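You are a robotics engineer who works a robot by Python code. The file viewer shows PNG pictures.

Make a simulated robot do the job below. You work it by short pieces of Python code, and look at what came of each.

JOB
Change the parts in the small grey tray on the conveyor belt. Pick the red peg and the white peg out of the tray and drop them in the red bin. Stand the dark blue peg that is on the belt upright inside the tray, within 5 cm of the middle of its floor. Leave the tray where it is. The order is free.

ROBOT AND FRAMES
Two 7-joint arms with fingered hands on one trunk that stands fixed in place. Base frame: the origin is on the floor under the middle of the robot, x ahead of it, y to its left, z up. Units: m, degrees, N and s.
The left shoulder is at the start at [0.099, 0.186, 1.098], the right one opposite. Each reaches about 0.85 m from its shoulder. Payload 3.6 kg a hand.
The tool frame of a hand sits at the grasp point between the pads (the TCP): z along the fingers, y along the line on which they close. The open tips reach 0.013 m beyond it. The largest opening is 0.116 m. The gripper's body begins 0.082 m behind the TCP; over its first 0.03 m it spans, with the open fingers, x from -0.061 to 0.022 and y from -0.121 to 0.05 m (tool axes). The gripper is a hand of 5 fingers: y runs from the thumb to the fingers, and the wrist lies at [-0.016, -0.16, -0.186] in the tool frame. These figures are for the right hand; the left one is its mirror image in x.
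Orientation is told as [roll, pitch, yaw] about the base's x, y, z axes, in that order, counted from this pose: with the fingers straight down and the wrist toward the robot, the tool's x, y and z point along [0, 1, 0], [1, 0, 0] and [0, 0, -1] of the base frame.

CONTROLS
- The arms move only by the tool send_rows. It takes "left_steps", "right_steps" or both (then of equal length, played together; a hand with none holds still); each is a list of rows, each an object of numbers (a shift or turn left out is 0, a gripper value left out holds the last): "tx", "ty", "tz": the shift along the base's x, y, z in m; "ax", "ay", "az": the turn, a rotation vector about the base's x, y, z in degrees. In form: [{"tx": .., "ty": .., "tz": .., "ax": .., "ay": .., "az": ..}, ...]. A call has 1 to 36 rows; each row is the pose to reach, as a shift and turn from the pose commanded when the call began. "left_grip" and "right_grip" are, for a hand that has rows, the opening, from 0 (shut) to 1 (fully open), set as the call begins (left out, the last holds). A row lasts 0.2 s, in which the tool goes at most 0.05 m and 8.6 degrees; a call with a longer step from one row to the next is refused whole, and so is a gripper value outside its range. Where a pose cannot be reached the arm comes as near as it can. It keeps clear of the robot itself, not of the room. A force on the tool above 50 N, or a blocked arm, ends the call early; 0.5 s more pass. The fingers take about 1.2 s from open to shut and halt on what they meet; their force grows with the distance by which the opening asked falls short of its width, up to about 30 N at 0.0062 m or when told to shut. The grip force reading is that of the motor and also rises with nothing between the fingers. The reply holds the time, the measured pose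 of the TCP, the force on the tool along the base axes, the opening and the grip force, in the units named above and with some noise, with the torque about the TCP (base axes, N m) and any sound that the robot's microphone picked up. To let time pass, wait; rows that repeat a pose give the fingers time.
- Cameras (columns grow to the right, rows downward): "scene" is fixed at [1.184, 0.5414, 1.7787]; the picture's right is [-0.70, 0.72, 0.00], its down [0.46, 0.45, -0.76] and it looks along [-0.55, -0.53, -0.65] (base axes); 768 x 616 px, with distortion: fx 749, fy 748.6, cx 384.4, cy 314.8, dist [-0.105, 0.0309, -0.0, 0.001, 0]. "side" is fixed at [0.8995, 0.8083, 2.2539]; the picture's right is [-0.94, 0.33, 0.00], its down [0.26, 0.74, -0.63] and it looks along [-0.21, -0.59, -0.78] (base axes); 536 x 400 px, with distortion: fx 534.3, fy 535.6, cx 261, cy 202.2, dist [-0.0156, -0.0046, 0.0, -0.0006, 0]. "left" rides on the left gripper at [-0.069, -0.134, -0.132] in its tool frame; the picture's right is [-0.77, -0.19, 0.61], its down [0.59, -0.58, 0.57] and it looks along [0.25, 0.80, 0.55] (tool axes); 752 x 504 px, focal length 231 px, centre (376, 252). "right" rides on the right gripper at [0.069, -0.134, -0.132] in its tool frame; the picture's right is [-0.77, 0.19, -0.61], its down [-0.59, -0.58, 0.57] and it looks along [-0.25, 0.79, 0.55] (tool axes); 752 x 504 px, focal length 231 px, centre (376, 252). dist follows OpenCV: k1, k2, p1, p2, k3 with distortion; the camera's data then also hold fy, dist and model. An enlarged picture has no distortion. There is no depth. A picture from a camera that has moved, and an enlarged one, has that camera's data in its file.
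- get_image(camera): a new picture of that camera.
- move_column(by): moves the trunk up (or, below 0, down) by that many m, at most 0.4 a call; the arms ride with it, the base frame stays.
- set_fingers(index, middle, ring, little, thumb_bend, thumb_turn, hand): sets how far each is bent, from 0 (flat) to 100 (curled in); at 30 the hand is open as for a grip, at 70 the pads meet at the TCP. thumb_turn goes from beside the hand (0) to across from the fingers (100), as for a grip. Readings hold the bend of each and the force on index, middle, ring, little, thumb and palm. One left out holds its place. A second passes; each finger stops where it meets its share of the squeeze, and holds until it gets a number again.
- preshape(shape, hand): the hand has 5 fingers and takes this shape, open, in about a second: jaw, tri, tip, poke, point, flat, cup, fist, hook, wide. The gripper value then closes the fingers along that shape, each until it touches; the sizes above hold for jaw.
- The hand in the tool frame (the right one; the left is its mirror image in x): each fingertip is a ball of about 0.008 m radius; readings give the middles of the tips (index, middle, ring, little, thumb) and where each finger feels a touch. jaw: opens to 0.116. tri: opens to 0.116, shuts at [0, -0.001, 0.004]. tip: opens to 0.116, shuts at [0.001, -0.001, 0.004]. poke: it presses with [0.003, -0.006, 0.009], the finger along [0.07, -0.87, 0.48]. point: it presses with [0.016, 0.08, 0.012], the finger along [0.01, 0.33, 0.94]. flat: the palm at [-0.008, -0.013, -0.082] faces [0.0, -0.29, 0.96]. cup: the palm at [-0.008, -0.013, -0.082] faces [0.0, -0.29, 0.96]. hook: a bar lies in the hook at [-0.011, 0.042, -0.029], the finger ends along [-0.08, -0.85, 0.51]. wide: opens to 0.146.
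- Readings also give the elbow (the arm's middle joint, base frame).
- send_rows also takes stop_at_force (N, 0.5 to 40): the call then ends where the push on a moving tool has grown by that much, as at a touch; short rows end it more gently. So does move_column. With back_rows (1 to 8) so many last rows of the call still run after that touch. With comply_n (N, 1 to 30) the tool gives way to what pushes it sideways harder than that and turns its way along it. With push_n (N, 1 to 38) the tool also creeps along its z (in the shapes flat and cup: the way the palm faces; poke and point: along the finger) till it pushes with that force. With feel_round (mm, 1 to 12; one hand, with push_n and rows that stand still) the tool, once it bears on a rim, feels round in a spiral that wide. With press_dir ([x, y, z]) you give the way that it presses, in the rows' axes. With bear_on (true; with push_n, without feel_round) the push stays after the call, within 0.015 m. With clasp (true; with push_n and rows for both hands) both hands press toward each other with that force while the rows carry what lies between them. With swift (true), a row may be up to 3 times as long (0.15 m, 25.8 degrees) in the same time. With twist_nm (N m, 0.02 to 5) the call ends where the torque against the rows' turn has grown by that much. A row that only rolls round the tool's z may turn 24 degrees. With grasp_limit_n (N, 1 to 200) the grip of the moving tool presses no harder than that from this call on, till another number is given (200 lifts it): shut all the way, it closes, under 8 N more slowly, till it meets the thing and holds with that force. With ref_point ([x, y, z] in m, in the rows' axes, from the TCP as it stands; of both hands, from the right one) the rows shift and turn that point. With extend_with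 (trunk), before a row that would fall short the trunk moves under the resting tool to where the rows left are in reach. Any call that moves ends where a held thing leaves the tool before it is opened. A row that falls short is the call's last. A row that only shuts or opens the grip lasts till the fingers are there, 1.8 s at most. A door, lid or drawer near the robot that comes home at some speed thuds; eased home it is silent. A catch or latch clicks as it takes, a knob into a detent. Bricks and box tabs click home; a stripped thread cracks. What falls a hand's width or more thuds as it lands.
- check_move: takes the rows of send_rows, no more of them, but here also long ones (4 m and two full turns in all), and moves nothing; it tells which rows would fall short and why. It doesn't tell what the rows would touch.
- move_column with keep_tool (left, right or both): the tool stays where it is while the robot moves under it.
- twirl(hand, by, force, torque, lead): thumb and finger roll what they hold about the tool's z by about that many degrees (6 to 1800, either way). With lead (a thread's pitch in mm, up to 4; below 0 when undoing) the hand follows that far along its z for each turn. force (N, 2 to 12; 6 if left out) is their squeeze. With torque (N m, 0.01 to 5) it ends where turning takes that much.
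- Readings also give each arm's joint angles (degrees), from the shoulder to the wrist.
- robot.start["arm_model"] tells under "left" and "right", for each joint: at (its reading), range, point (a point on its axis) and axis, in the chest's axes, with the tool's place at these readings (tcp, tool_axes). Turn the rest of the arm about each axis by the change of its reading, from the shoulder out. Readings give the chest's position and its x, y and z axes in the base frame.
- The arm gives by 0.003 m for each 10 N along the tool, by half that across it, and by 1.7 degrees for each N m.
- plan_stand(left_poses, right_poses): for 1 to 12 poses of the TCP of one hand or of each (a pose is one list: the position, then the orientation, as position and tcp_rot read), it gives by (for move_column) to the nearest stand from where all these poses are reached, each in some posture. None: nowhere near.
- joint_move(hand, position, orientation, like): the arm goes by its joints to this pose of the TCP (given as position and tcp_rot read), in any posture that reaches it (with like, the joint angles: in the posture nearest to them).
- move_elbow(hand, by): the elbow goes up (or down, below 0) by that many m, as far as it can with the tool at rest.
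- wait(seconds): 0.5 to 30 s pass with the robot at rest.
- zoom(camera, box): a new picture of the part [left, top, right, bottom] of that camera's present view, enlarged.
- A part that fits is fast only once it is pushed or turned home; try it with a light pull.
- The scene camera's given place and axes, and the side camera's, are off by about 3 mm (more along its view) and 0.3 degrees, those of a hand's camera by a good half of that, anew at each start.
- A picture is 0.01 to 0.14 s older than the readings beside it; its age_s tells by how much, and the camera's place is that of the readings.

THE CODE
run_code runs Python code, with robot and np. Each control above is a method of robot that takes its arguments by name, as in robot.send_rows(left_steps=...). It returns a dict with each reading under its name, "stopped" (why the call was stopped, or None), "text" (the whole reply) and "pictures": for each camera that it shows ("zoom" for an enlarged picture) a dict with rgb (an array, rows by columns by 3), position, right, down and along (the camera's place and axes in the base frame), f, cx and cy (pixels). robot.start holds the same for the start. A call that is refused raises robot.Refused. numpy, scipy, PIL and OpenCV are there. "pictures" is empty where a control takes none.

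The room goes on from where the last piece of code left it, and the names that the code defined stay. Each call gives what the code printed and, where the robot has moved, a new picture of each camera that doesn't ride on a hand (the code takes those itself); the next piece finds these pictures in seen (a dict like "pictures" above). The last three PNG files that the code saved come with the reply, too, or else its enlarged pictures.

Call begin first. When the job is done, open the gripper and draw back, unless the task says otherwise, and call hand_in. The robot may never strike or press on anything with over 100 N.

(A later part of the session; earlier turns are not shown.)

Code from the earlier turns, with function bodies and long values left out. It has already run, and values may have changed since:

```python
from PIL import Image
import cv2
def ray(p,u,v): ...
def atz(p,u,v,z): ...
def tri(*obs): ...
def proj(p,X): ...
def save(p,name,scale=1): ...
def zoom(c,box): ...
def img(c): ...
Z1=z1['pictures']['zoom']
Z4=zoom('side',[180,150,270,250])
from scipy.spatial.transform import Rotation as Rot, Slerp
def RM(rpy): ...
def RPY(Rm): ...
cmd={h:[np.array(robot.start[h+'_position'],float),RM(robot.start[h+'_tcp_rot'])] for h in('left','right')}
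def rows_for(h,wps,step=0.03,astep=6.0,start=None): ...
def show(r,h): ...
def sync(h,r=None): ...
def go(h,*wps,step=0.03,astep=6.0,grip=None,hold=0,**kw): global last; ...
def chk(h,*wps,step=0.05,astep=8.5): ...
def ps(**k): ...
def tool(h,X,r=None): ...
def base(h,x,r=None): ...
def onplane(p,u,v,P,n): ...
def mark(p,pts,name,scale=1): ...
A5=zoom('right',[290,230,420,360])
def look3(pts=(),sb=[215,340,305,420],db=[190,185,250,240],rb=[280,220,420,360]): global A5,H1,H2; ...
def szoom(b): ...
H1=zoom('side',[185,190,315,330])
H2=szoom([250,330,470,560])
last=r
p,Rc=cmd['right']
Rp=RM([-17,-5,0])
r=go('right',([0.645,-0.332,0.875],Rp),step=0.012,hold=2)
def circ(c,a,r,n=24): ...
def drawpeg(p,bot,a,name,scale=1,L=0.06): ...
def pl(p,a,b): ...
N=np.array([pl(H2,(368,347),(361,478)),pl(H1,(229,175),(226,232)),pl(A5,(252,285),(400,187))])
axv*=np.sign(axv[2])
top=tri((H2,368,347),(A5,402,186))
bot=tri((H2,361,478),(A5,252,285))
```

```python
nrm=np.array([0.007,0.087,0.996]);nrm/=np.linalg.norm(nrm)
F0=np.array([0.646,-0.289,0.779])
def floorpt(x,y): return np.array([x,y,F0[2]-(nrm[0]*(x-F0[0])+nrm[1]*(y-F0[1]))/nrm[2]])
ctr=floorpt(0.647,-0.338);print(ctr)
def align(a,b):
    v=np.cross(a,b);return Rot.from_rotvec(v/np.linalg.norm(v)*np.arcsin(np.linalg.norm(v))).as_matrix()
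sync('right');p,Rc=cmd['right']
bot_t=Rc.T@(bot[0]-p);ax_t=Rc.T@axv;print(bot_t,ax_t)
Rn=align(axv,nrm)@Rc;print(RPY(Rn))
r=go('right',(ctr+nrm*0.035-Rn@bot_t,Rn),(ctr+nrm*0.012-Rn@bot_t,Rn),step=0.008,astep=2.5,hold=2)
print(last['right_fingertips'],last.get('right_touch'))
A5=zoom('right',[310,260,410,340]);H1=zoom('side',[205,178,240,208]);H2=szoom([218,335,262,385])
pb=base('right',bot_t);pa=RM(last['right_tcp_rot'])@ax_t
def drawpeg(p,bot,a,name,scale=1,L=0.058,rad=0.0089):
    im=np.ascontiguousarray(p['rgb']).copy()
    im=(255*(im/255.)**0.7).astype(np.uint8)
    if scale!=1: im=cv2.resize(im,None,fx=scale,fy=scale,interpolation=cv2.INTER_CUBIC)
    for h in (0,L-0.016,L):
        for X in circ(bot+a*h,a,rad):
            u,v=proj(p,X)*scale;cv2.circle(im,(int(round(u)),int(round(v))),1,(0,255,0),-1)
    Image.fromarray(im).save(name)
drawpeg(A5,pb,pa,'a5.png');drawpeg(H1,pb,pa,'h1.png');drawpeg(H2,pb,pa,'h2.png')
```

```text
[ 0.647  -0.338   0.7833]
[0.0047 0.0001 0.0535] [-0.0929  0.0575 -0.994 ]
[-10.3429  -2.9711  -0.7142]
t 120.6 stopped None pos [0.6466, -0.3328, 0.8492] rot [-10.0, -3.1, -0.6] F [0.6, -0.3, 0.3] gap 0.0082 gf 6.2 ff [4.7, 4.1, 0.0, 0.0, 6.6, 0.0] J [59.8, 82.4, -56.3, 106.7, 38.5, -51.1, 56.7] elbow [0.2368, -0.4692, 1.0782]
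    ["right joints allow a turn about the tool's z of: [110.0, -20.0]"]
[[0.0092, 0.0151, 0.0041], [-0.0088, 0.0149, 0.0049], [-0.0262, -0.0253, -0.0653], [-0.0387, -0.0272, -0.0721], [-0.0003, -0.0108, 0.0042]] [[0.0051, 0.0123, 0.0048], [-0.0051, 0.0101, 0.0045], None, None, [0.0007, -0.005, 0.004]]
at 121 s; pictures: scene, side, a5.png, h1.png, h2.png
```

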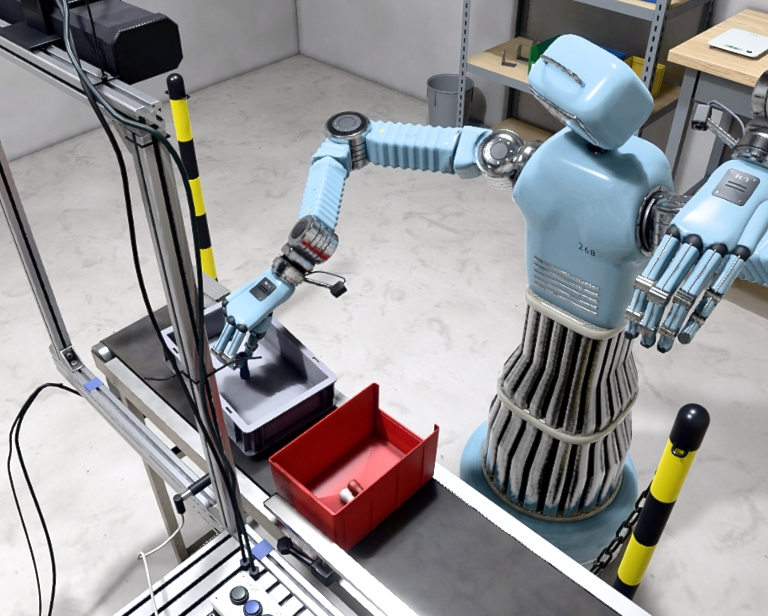

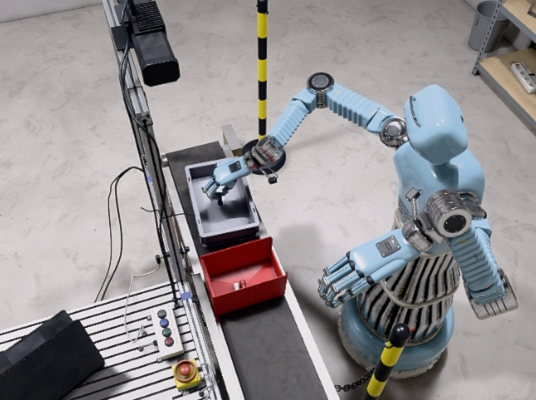

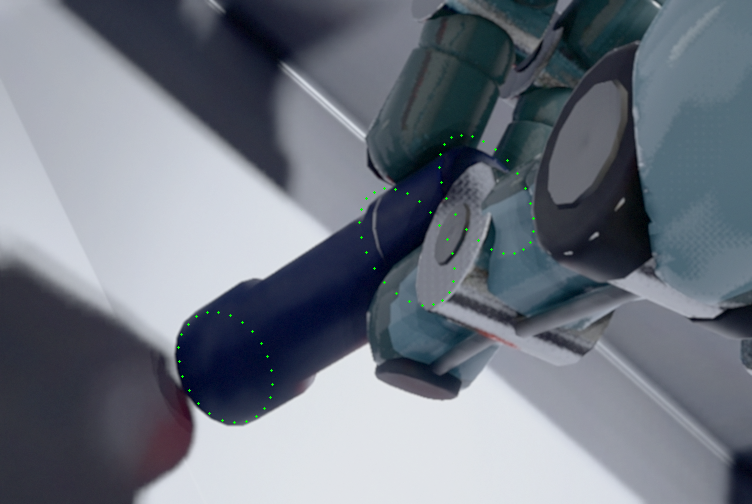

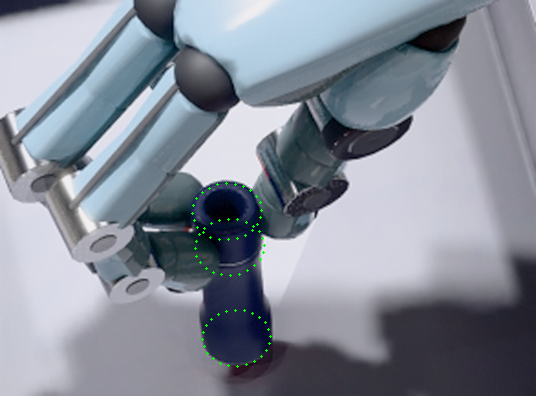

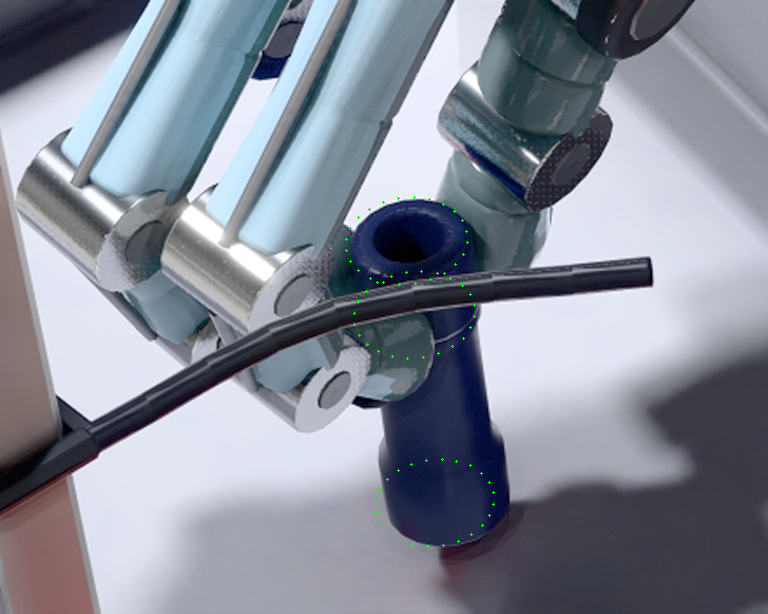

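```python
p,Rc=cmd['right']
r=go('right',(p-nrm*0.007,Rc),step=0.002,hold=1,stop_at_force=1.5)
if not r['stopped']:
    p,Rc=cmd['right']
    r=go('right',(p-nrm*0.009,Rc),step=0.0007,hold=1,stop_at_force=1.3)
print(last['right_fingertips'],last.get('right_touch'))
r=robot.wait(seconds=1.0);last=r;show(r,'right');print(r.get('right_mean force'))
def lookpeg():
    global A5,H1,H2,pb,pa
    A5=zoom('right',[310,260,410,340]);H1=zoom('side',[205,178,240,208]);H2=szoom([218,338,262,388])
    drawpeg(A5,pb,pa,'a5.png');drawpeg(H1,pb,pa,'h1.png');drawpeg(H2,pb,pa,'h2.png')
pb=base('right',bot_t);pa=RM(last['right_tcp_rot'])@ax_t;print(pb,pa,(pb-F0)@nrm)
lookpeg()
```

```text
t 121.9 stopped None pos [0.6461, -0.3346, 0.8413] rot [-10.0, -3.0, -0.5] F [0.5, 0.0, 0.4] gap 0.0083 gf 5.9 ff [4.7, 4.1, 0.1, 0.0, 6.5, 0.1] J [59.0, 81.9, -56.4, 106.3, 37.4, -50.5, 57.1] elbow [0.2363, -0.4684, 1.0764]
    ["right joints allow a turn about the tool's z of: [110.0, -20.0]"]
RESYNC err 0.005215973037530433
t 124.8 stopped stopped in row 12 (right hand): the force on the tool changed by as much as was asked; the commanded pose now lies on the row's line, as far along as the tool got pos [0.6458, -0.3352, 0.8373] rot [-10.0, -3.1, -0.5] F [0.0, -0.5, 0.0] gap 0.0082 gf 6.0 ff [4.6, 2.8, 0.0, 0.0, 6.1, 0.0] J [58.4, 81.7, -56.4, 106.1, 36.7, -50.2, 57.5] elbow [0.2365, -0.4665, 1.0701]
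    ["right joints allow a turn about the tool's z of: [110.0, -20.0]", "stopped in row 12 (right hand): the force on the tool changed by as much as was asked; the commanded pose now lies on the row's line, as far along as the tool got"]
[[0.0092, 0.0151, 0.0041], [-0.0105, 0.0133, 0.0047], [-0.0262, -0.0253, -0.0653], [-0.0387, -0.0272, -0.0721], [-0.0003, -0.0108, 0.0042]] [[0.0063, 0.0118, 0.0051], [-0.0054, 0.01, 0.0041], None, None, [0.0005, -0.0041, 0.0039]]
t 125.8 stopped None pos [0.6455, -0.3356, 0.837] rot [-10.0, -3.1, -0.5] F [0.6, 0.1, 1.0] gap 0.0084 gf 6.2 ff [4.8, 2.9, 0.0, 0.0, 6.9, 0.1] J [58.3, 81.8, -56.4, 106.2, 36.7, -50.1, 57.5] elbow [0.2341, -0.4699, 1.0739]
[0.12, 0.02, 0.92]
[ 0.6484 -0.3403  0.7836] [0.0044 0.0811 0.9967] 0.00010289189679366968
at 126 s; pictures: scene, side, a5.png, h1.png, h2.png
```

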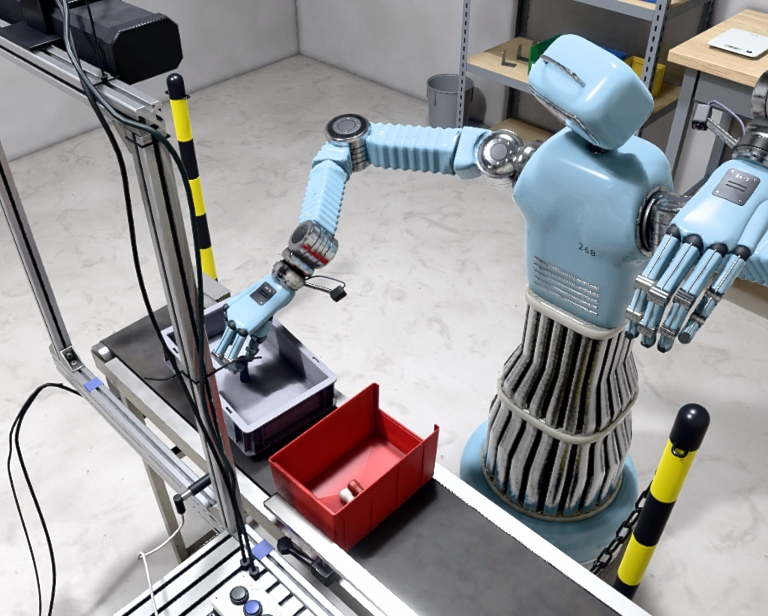

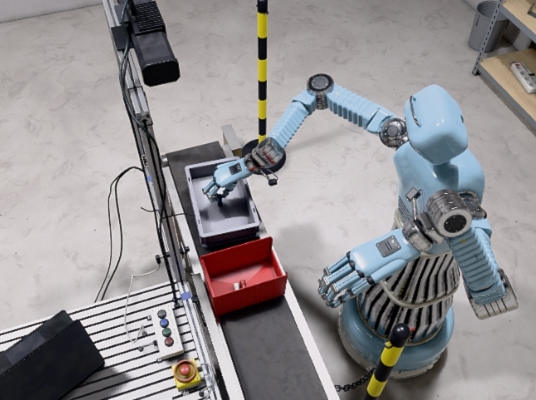

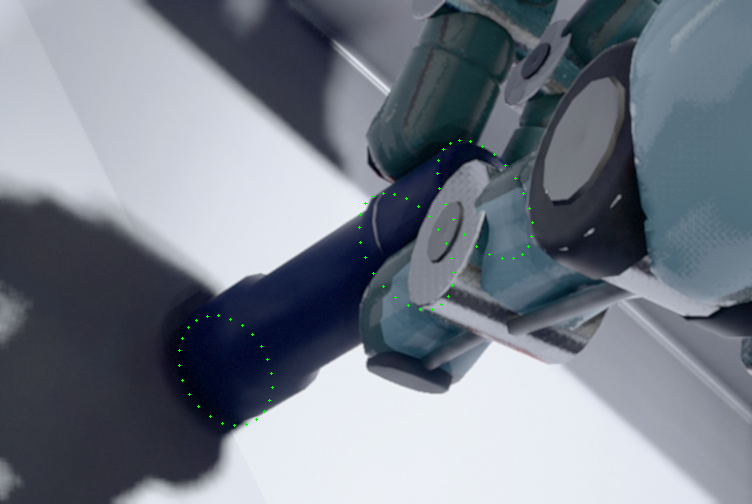

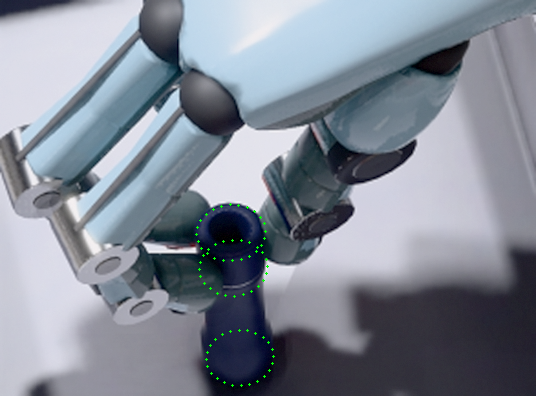

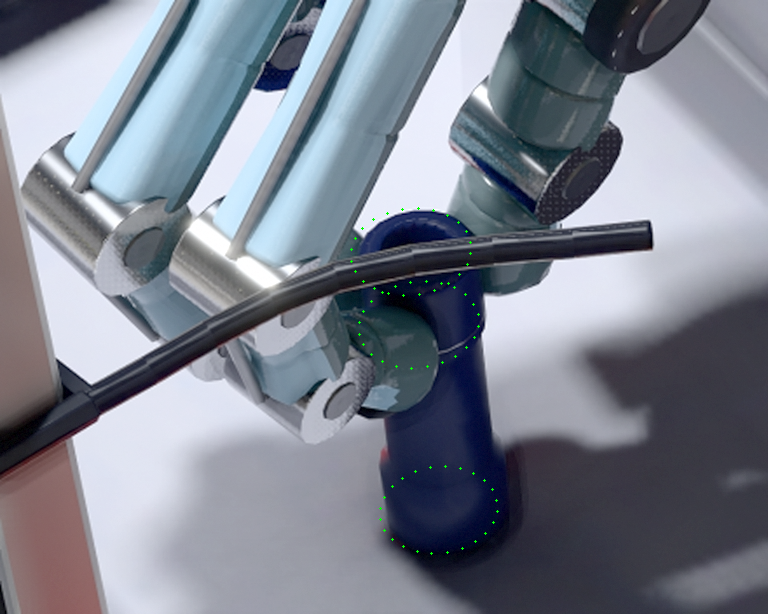

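```python
r=robot.send_rows(right_steps=[{}]*4,right_grip=0.0,grasp_limit_n=2.5);last=r;show(r,'right');print(r.get('right_mean force'))
r=robot.send_rows(right_steps=[{}]*5,right_grip=0.24);last=r;show(r,'right');print(r['right_fingertips'],r.get('right_touch'))
r=robot.wait(seconds=1.0);last=r
lookpeg()
```

```text
t 126.9 stopped None pos [0.6456, -0.3356, 0.8369] rot [-10.0, -3.1, -0.5] F [0.5, -0.3, 1.0] gap 0.0085 gf 3.0 ff [2.9, 2.3, 0.0, 0.0, 4.2, 0.1] J [58.3, 81.8, -56.4, 106.2, 36.7, -50.1, 57.5] elbow [0.2341, -0.4699, 1.0739]
    ["right joints allow a turn about the tool's z of: [110.0, -20.0]"]
[-0.04, 0.03, 0.79]
t 129.1 stopped None pos [0.6456, -0.3357, 0.8366] rot [-10.0, -3.1, -0.6] F [0.0, 0.4, 0.4] gap 0.0271 gf 0.1 ff [0.0, 0.0, 0.0, 0.0, 0.0, 0.0] J [58.3, 81.8, -56.4, 106.2, 36.7, -50.1, 57.5] elbow [0.2341, -0.4699, 1.0739]
    ["right joints allow a turn about the tool's z of: [110.0, -20.0]"]
[[0.0094, 0.0219, 0.0049], [-0.009, 0.0216, 0.0036], [-0.0248, -0.0272, -0.0509], [-0.0368, -0.0295, -0.0603], [-0.0001, -0.0232, 0.0042]] None
at 130 s; pictures: scene, side, a5.png, h1.png, h2.png
```

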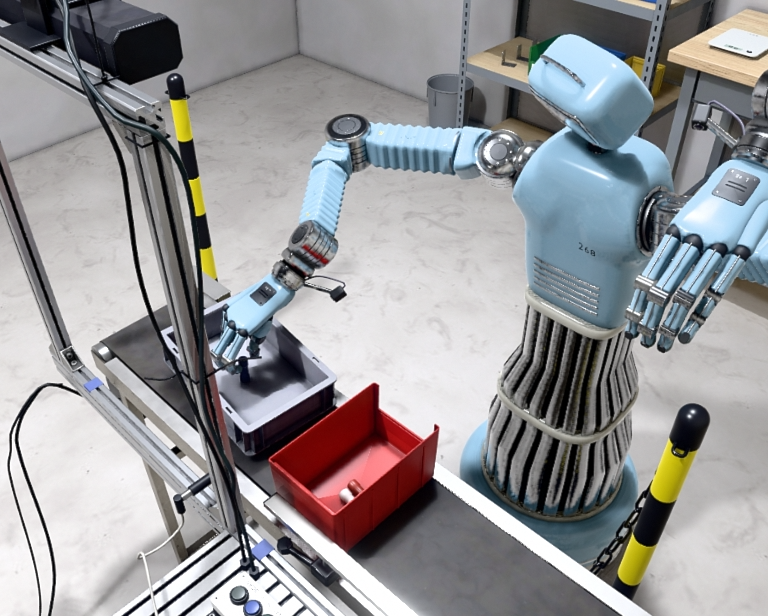

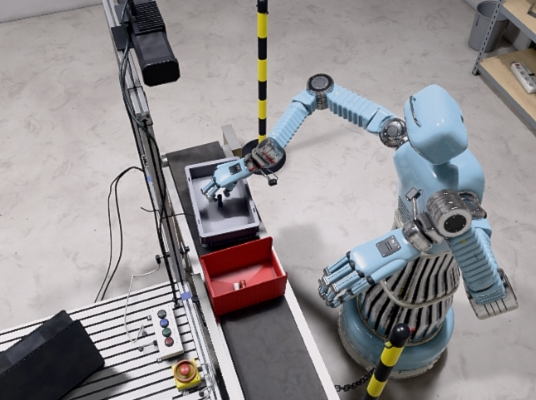

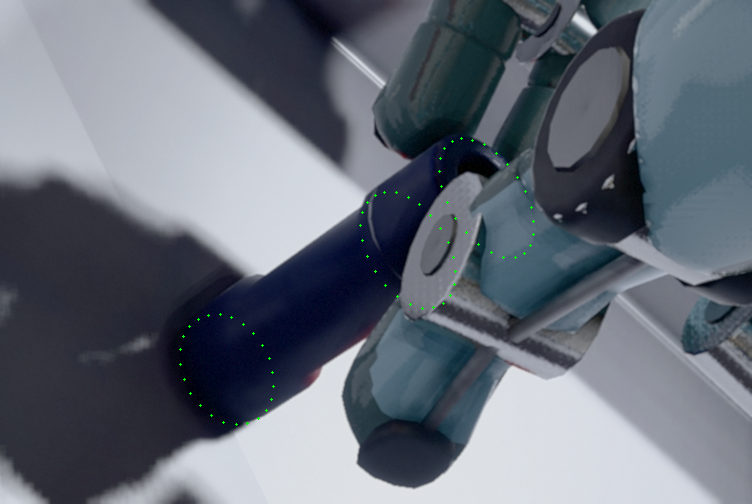

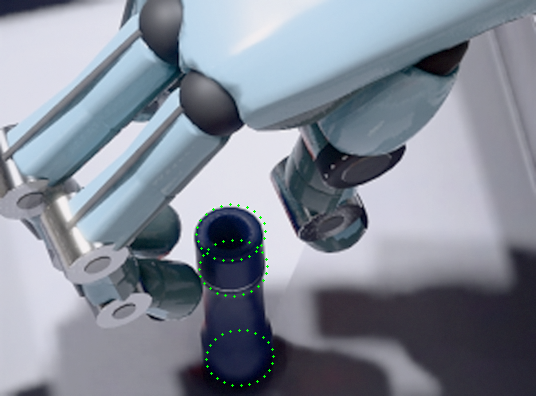

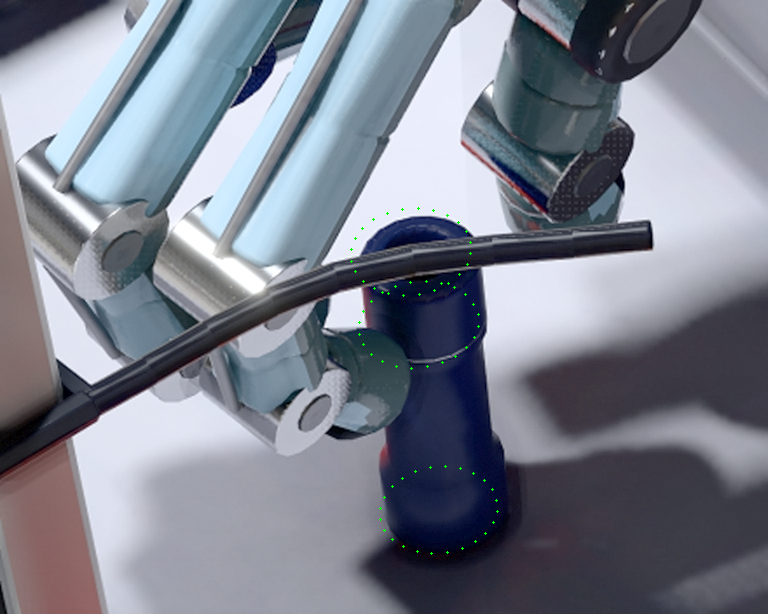

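```python
r=robot.send_rows(right_steps=[{}]*3,right_grip=0.42);last=r;show(r,'right')
sync('right');p,Rc=cmd['right']
r=go('right',(p+nrm*0.035,Rc),step=0.006)
r=go('right',(p+nrm*0.12+[-0.02,0,0],Rc),step=0.02)
r=go('right',([0.50,-0.39,1.06],[0,0,0]),step=0.025,hold=1)
r=robot.preshape(shape='jaw',hand='right')
r=robot.send_rows(right_steps=[{}]*3,right_grip=1.0,grasp_limit_n=200);last=r;show(r,'right')
r=robot.wait(seconds=15);last=r
N1=zoom('scene',[150,280,350,470]);N4=zoom('side',[180,150,270,250])
Image.fromarray(((N1['rgb'].astype(int)+Z1['rgb'])//2).astype(np.uint8)).save('b1.png')
save(N4,'n4.png')
P6=img('right');save(P6,'p6.png',1.5)
```

```text
t 131.1 stopped None pos [0.6456, -0.3357, 0.8366] rot [-10.0, -3.1, -0.6] F [-0.1, 0.3, 0.2] gap 0.0485 gf 0.1 ff [0.0, 0.0, 0.0, 0.1, 0.0, 0.0] J [58.3, 81.8, -56.4, 106.2, 36.7, -50.1, 57.5] elbow [0.2341, -0.4699, 1.0739]
    ["right joints allow a turn about the tool's z of: [110.0, -20.0]"]
t 132.8 stopped None pos [0.6459, -0.331, 0.8726] rot [-10.0, -3.1, -0.5] F [0.2, -0.1, 1.3] gap 0.0485 gf 0.1 ff [0.0, 0.0, 0.0, 0.1, 0.1, 0.0] J [61.6, 83.6, -54.9, 107.6, 42.0, -52.9, 54.4] elbow [0.2352, -0.471, 1.0868]
    ["right joints allow a turn about the tool's z of: [110.0, -20.0]"]
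t 134.2 stopped None pos [0.6269, -0.3257, 0.9568] rot [-10.0, -3.1, -0.5] F [0.8, -0.7, -0.1] gap 0.0485 gf 0.0 ff [0.1, 0.0, 0.0, 0.0, 0.0, 0.0] J [68.2, 89.6, -50.0, 112.6, 53.9, -60.3, 49.1] elbow [0.22, -0.475, 1.1275]
    ["right joints allow a turn about the tool's z of: [120.0, -90.0]"]
t 136.3 stopped None pos [0.4983, -0.3901, 1.0628] rot [0.1, -0.1, -0.1] F [0.2, -0.2, -0.2] gap 0.0485 gf 0.1 ff [0.0, 0.0, 0.0, 0.0, 0.0, 0.1] J [71.9, 125.4, -51.0, 117.4, 101.7, -46.1, 24.1] elbow [0.0558, -0.4668, 1.2254]
    ["right joints allow a turn about the tool's z of: [60.0, -90.0]"]
t 138.2 stopped None pos [0.4982, -0.3901, 1.0627] rot [0.1, 0.0, -0.1] F [0.1, -0.6, -0.1] gap 0.1158 gf 0.0 ff [0.0, 0.1, 0.0, 0.1, 0.0, 0.1] J [71.8, 125.3, -50.9, 117.3, 101.6, -46.3, 24.2] elbow [0.0558, -0.4668, 1.2254]
    ["right joints allow a turn about the tool's z of: [60.0, -90.0]"]
at 153 s; pictures: scene, side, b1.png, n4.png, p6.png
```

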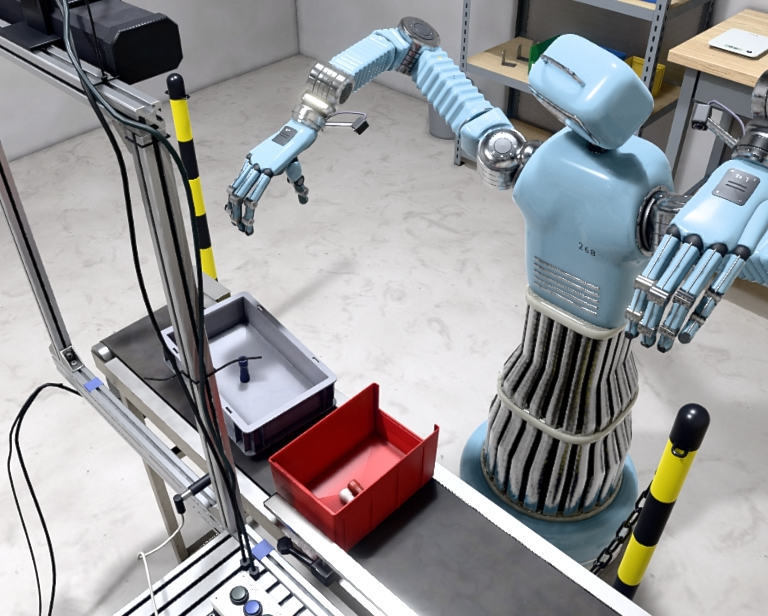

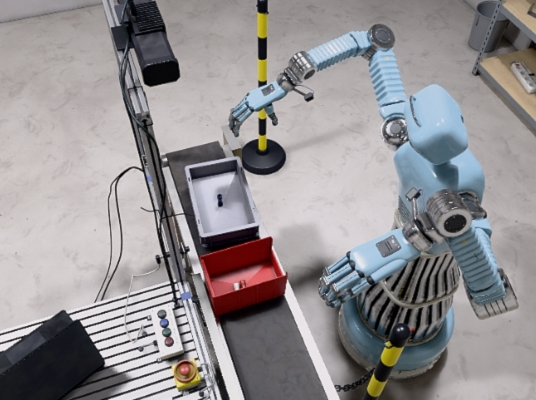

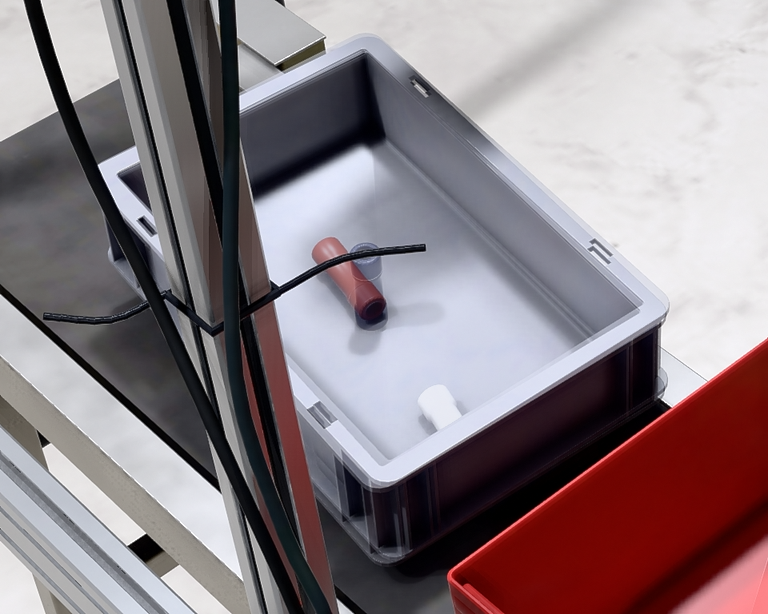

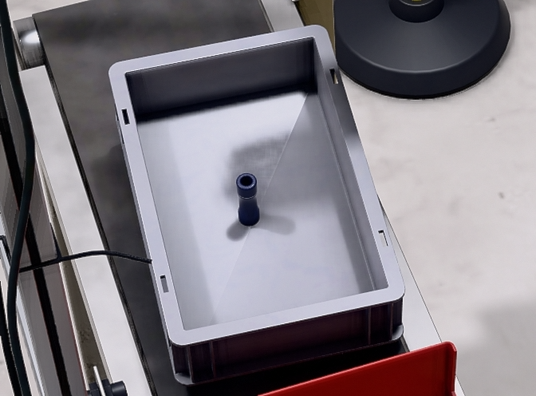

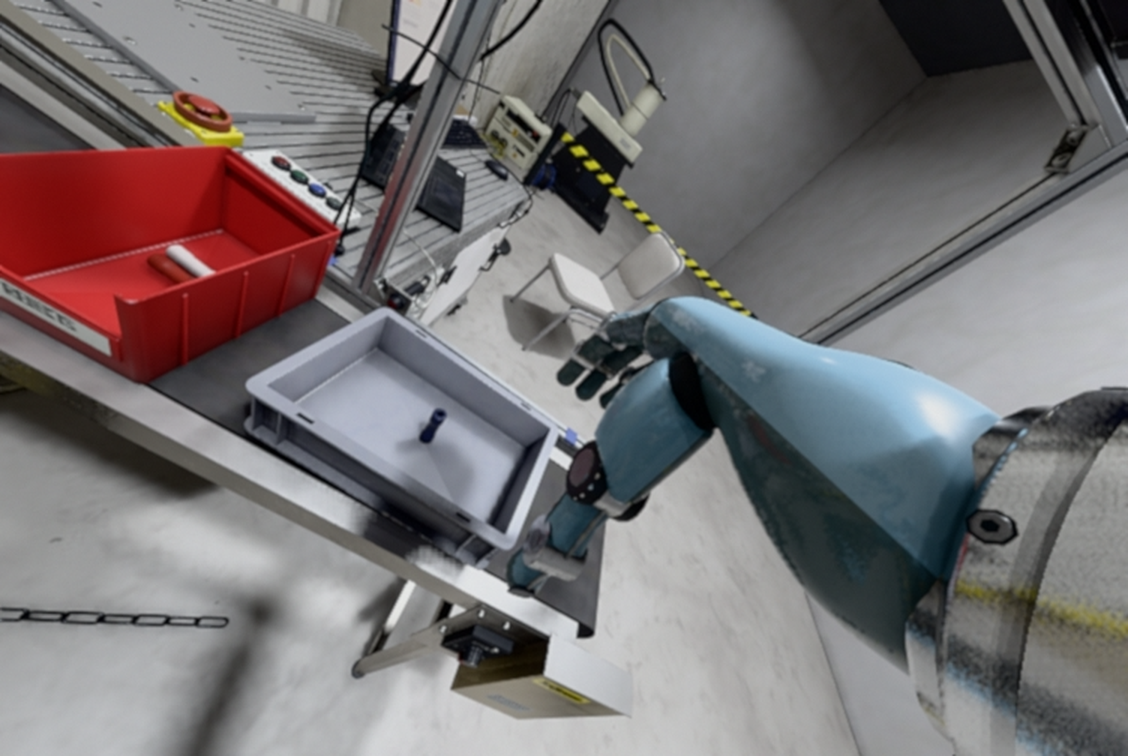

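```python
c=[tri((N4,126,73),(P6,546/1.5,429/1.5))[0],tri((N4,314,36),(P6,503/1.5,531/1.5))[0],tri((N4,388,287),(P6,268/1.5,386/1.5))[0],tri((N4,185,330),(P6,386/1.5,317/1.5))[0]]
mid=np.mean(c,0)-nrm*0.064
ft=tri((N4,249,217),(P6,426/1.5,437/1.5))[0];tp=tri((N4,246,181),(P6,440/1.5,414/1.5))[0]
print('floor middle',mid,'foot',ft,'dist',np.linalg.norm((ft-mid)[:2]),'tilt',np.degrees(np.arccos((tp-ft)[2]/np.linalg.norm(tp-ft))))
print('tray shift far+y',atz(N4,185,330,.835)-atz(Z4,191,328,.835),'far-y',atz(N4,126,73,.857)-atz(Z4,126,72,.857))
E1=zoom('scene',[218,338,268,392])
r=robot.wait(seconds=20)
E2=zoom('scene',[218,338,268,392])
Image.fromarray(((E1['rgb'].astype(int)+E2['rgb'])//2).astype(np.uint8)).save('e.png')
save(zoom('side',[190,225,300,325]),'bin.png')
```

```text
floor middle [ 0.6434 -0.3355  0.7858] foot [ 0.6491 -0.3394  0.7862] dist 0.006914405324725572 tilt 4.545420209325541
tray shift far+y [ 0.0052  0.0003 -0.    ] far-y [ 0.0003  0.0012 -0.    ]
at 173 s; pictures: scene, side, e.png, bin.png
```

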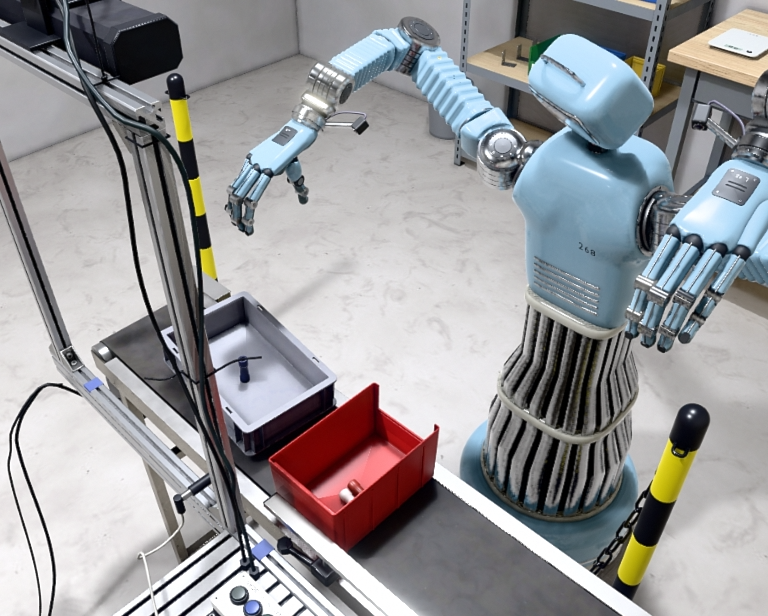

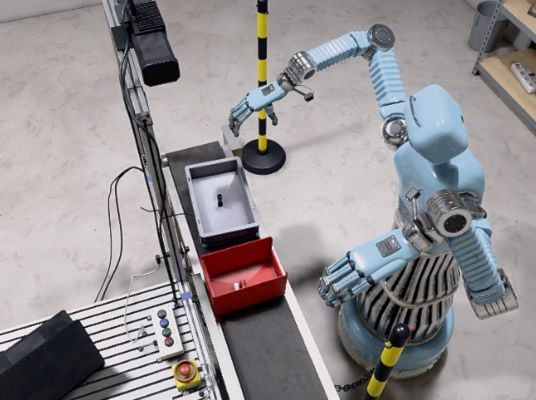

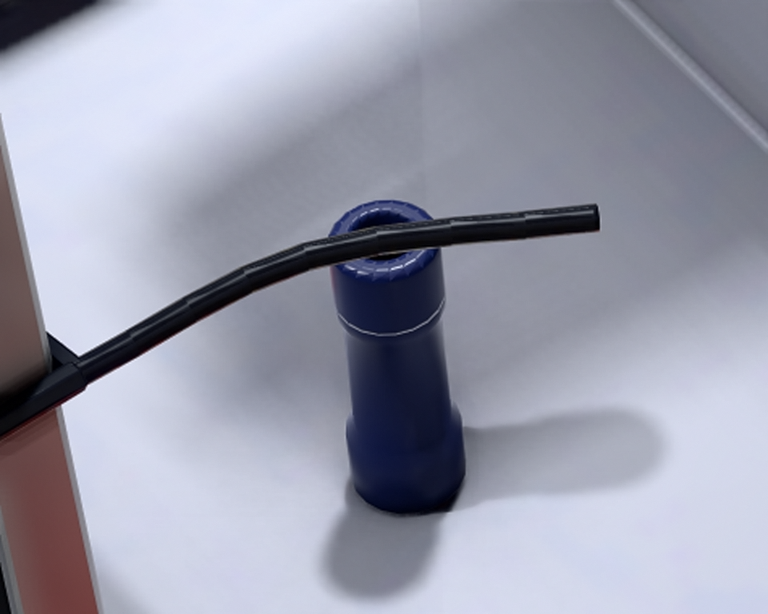

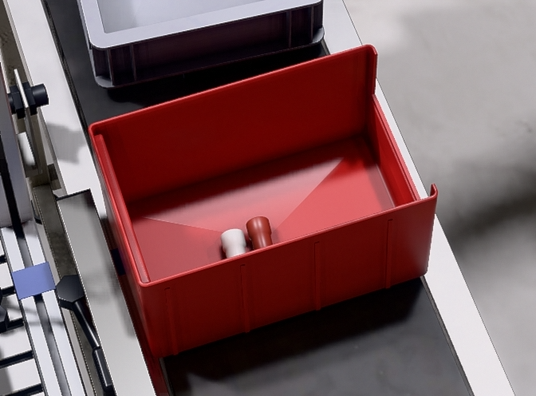

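Request:
hand_in()

```text
Handed in.
```

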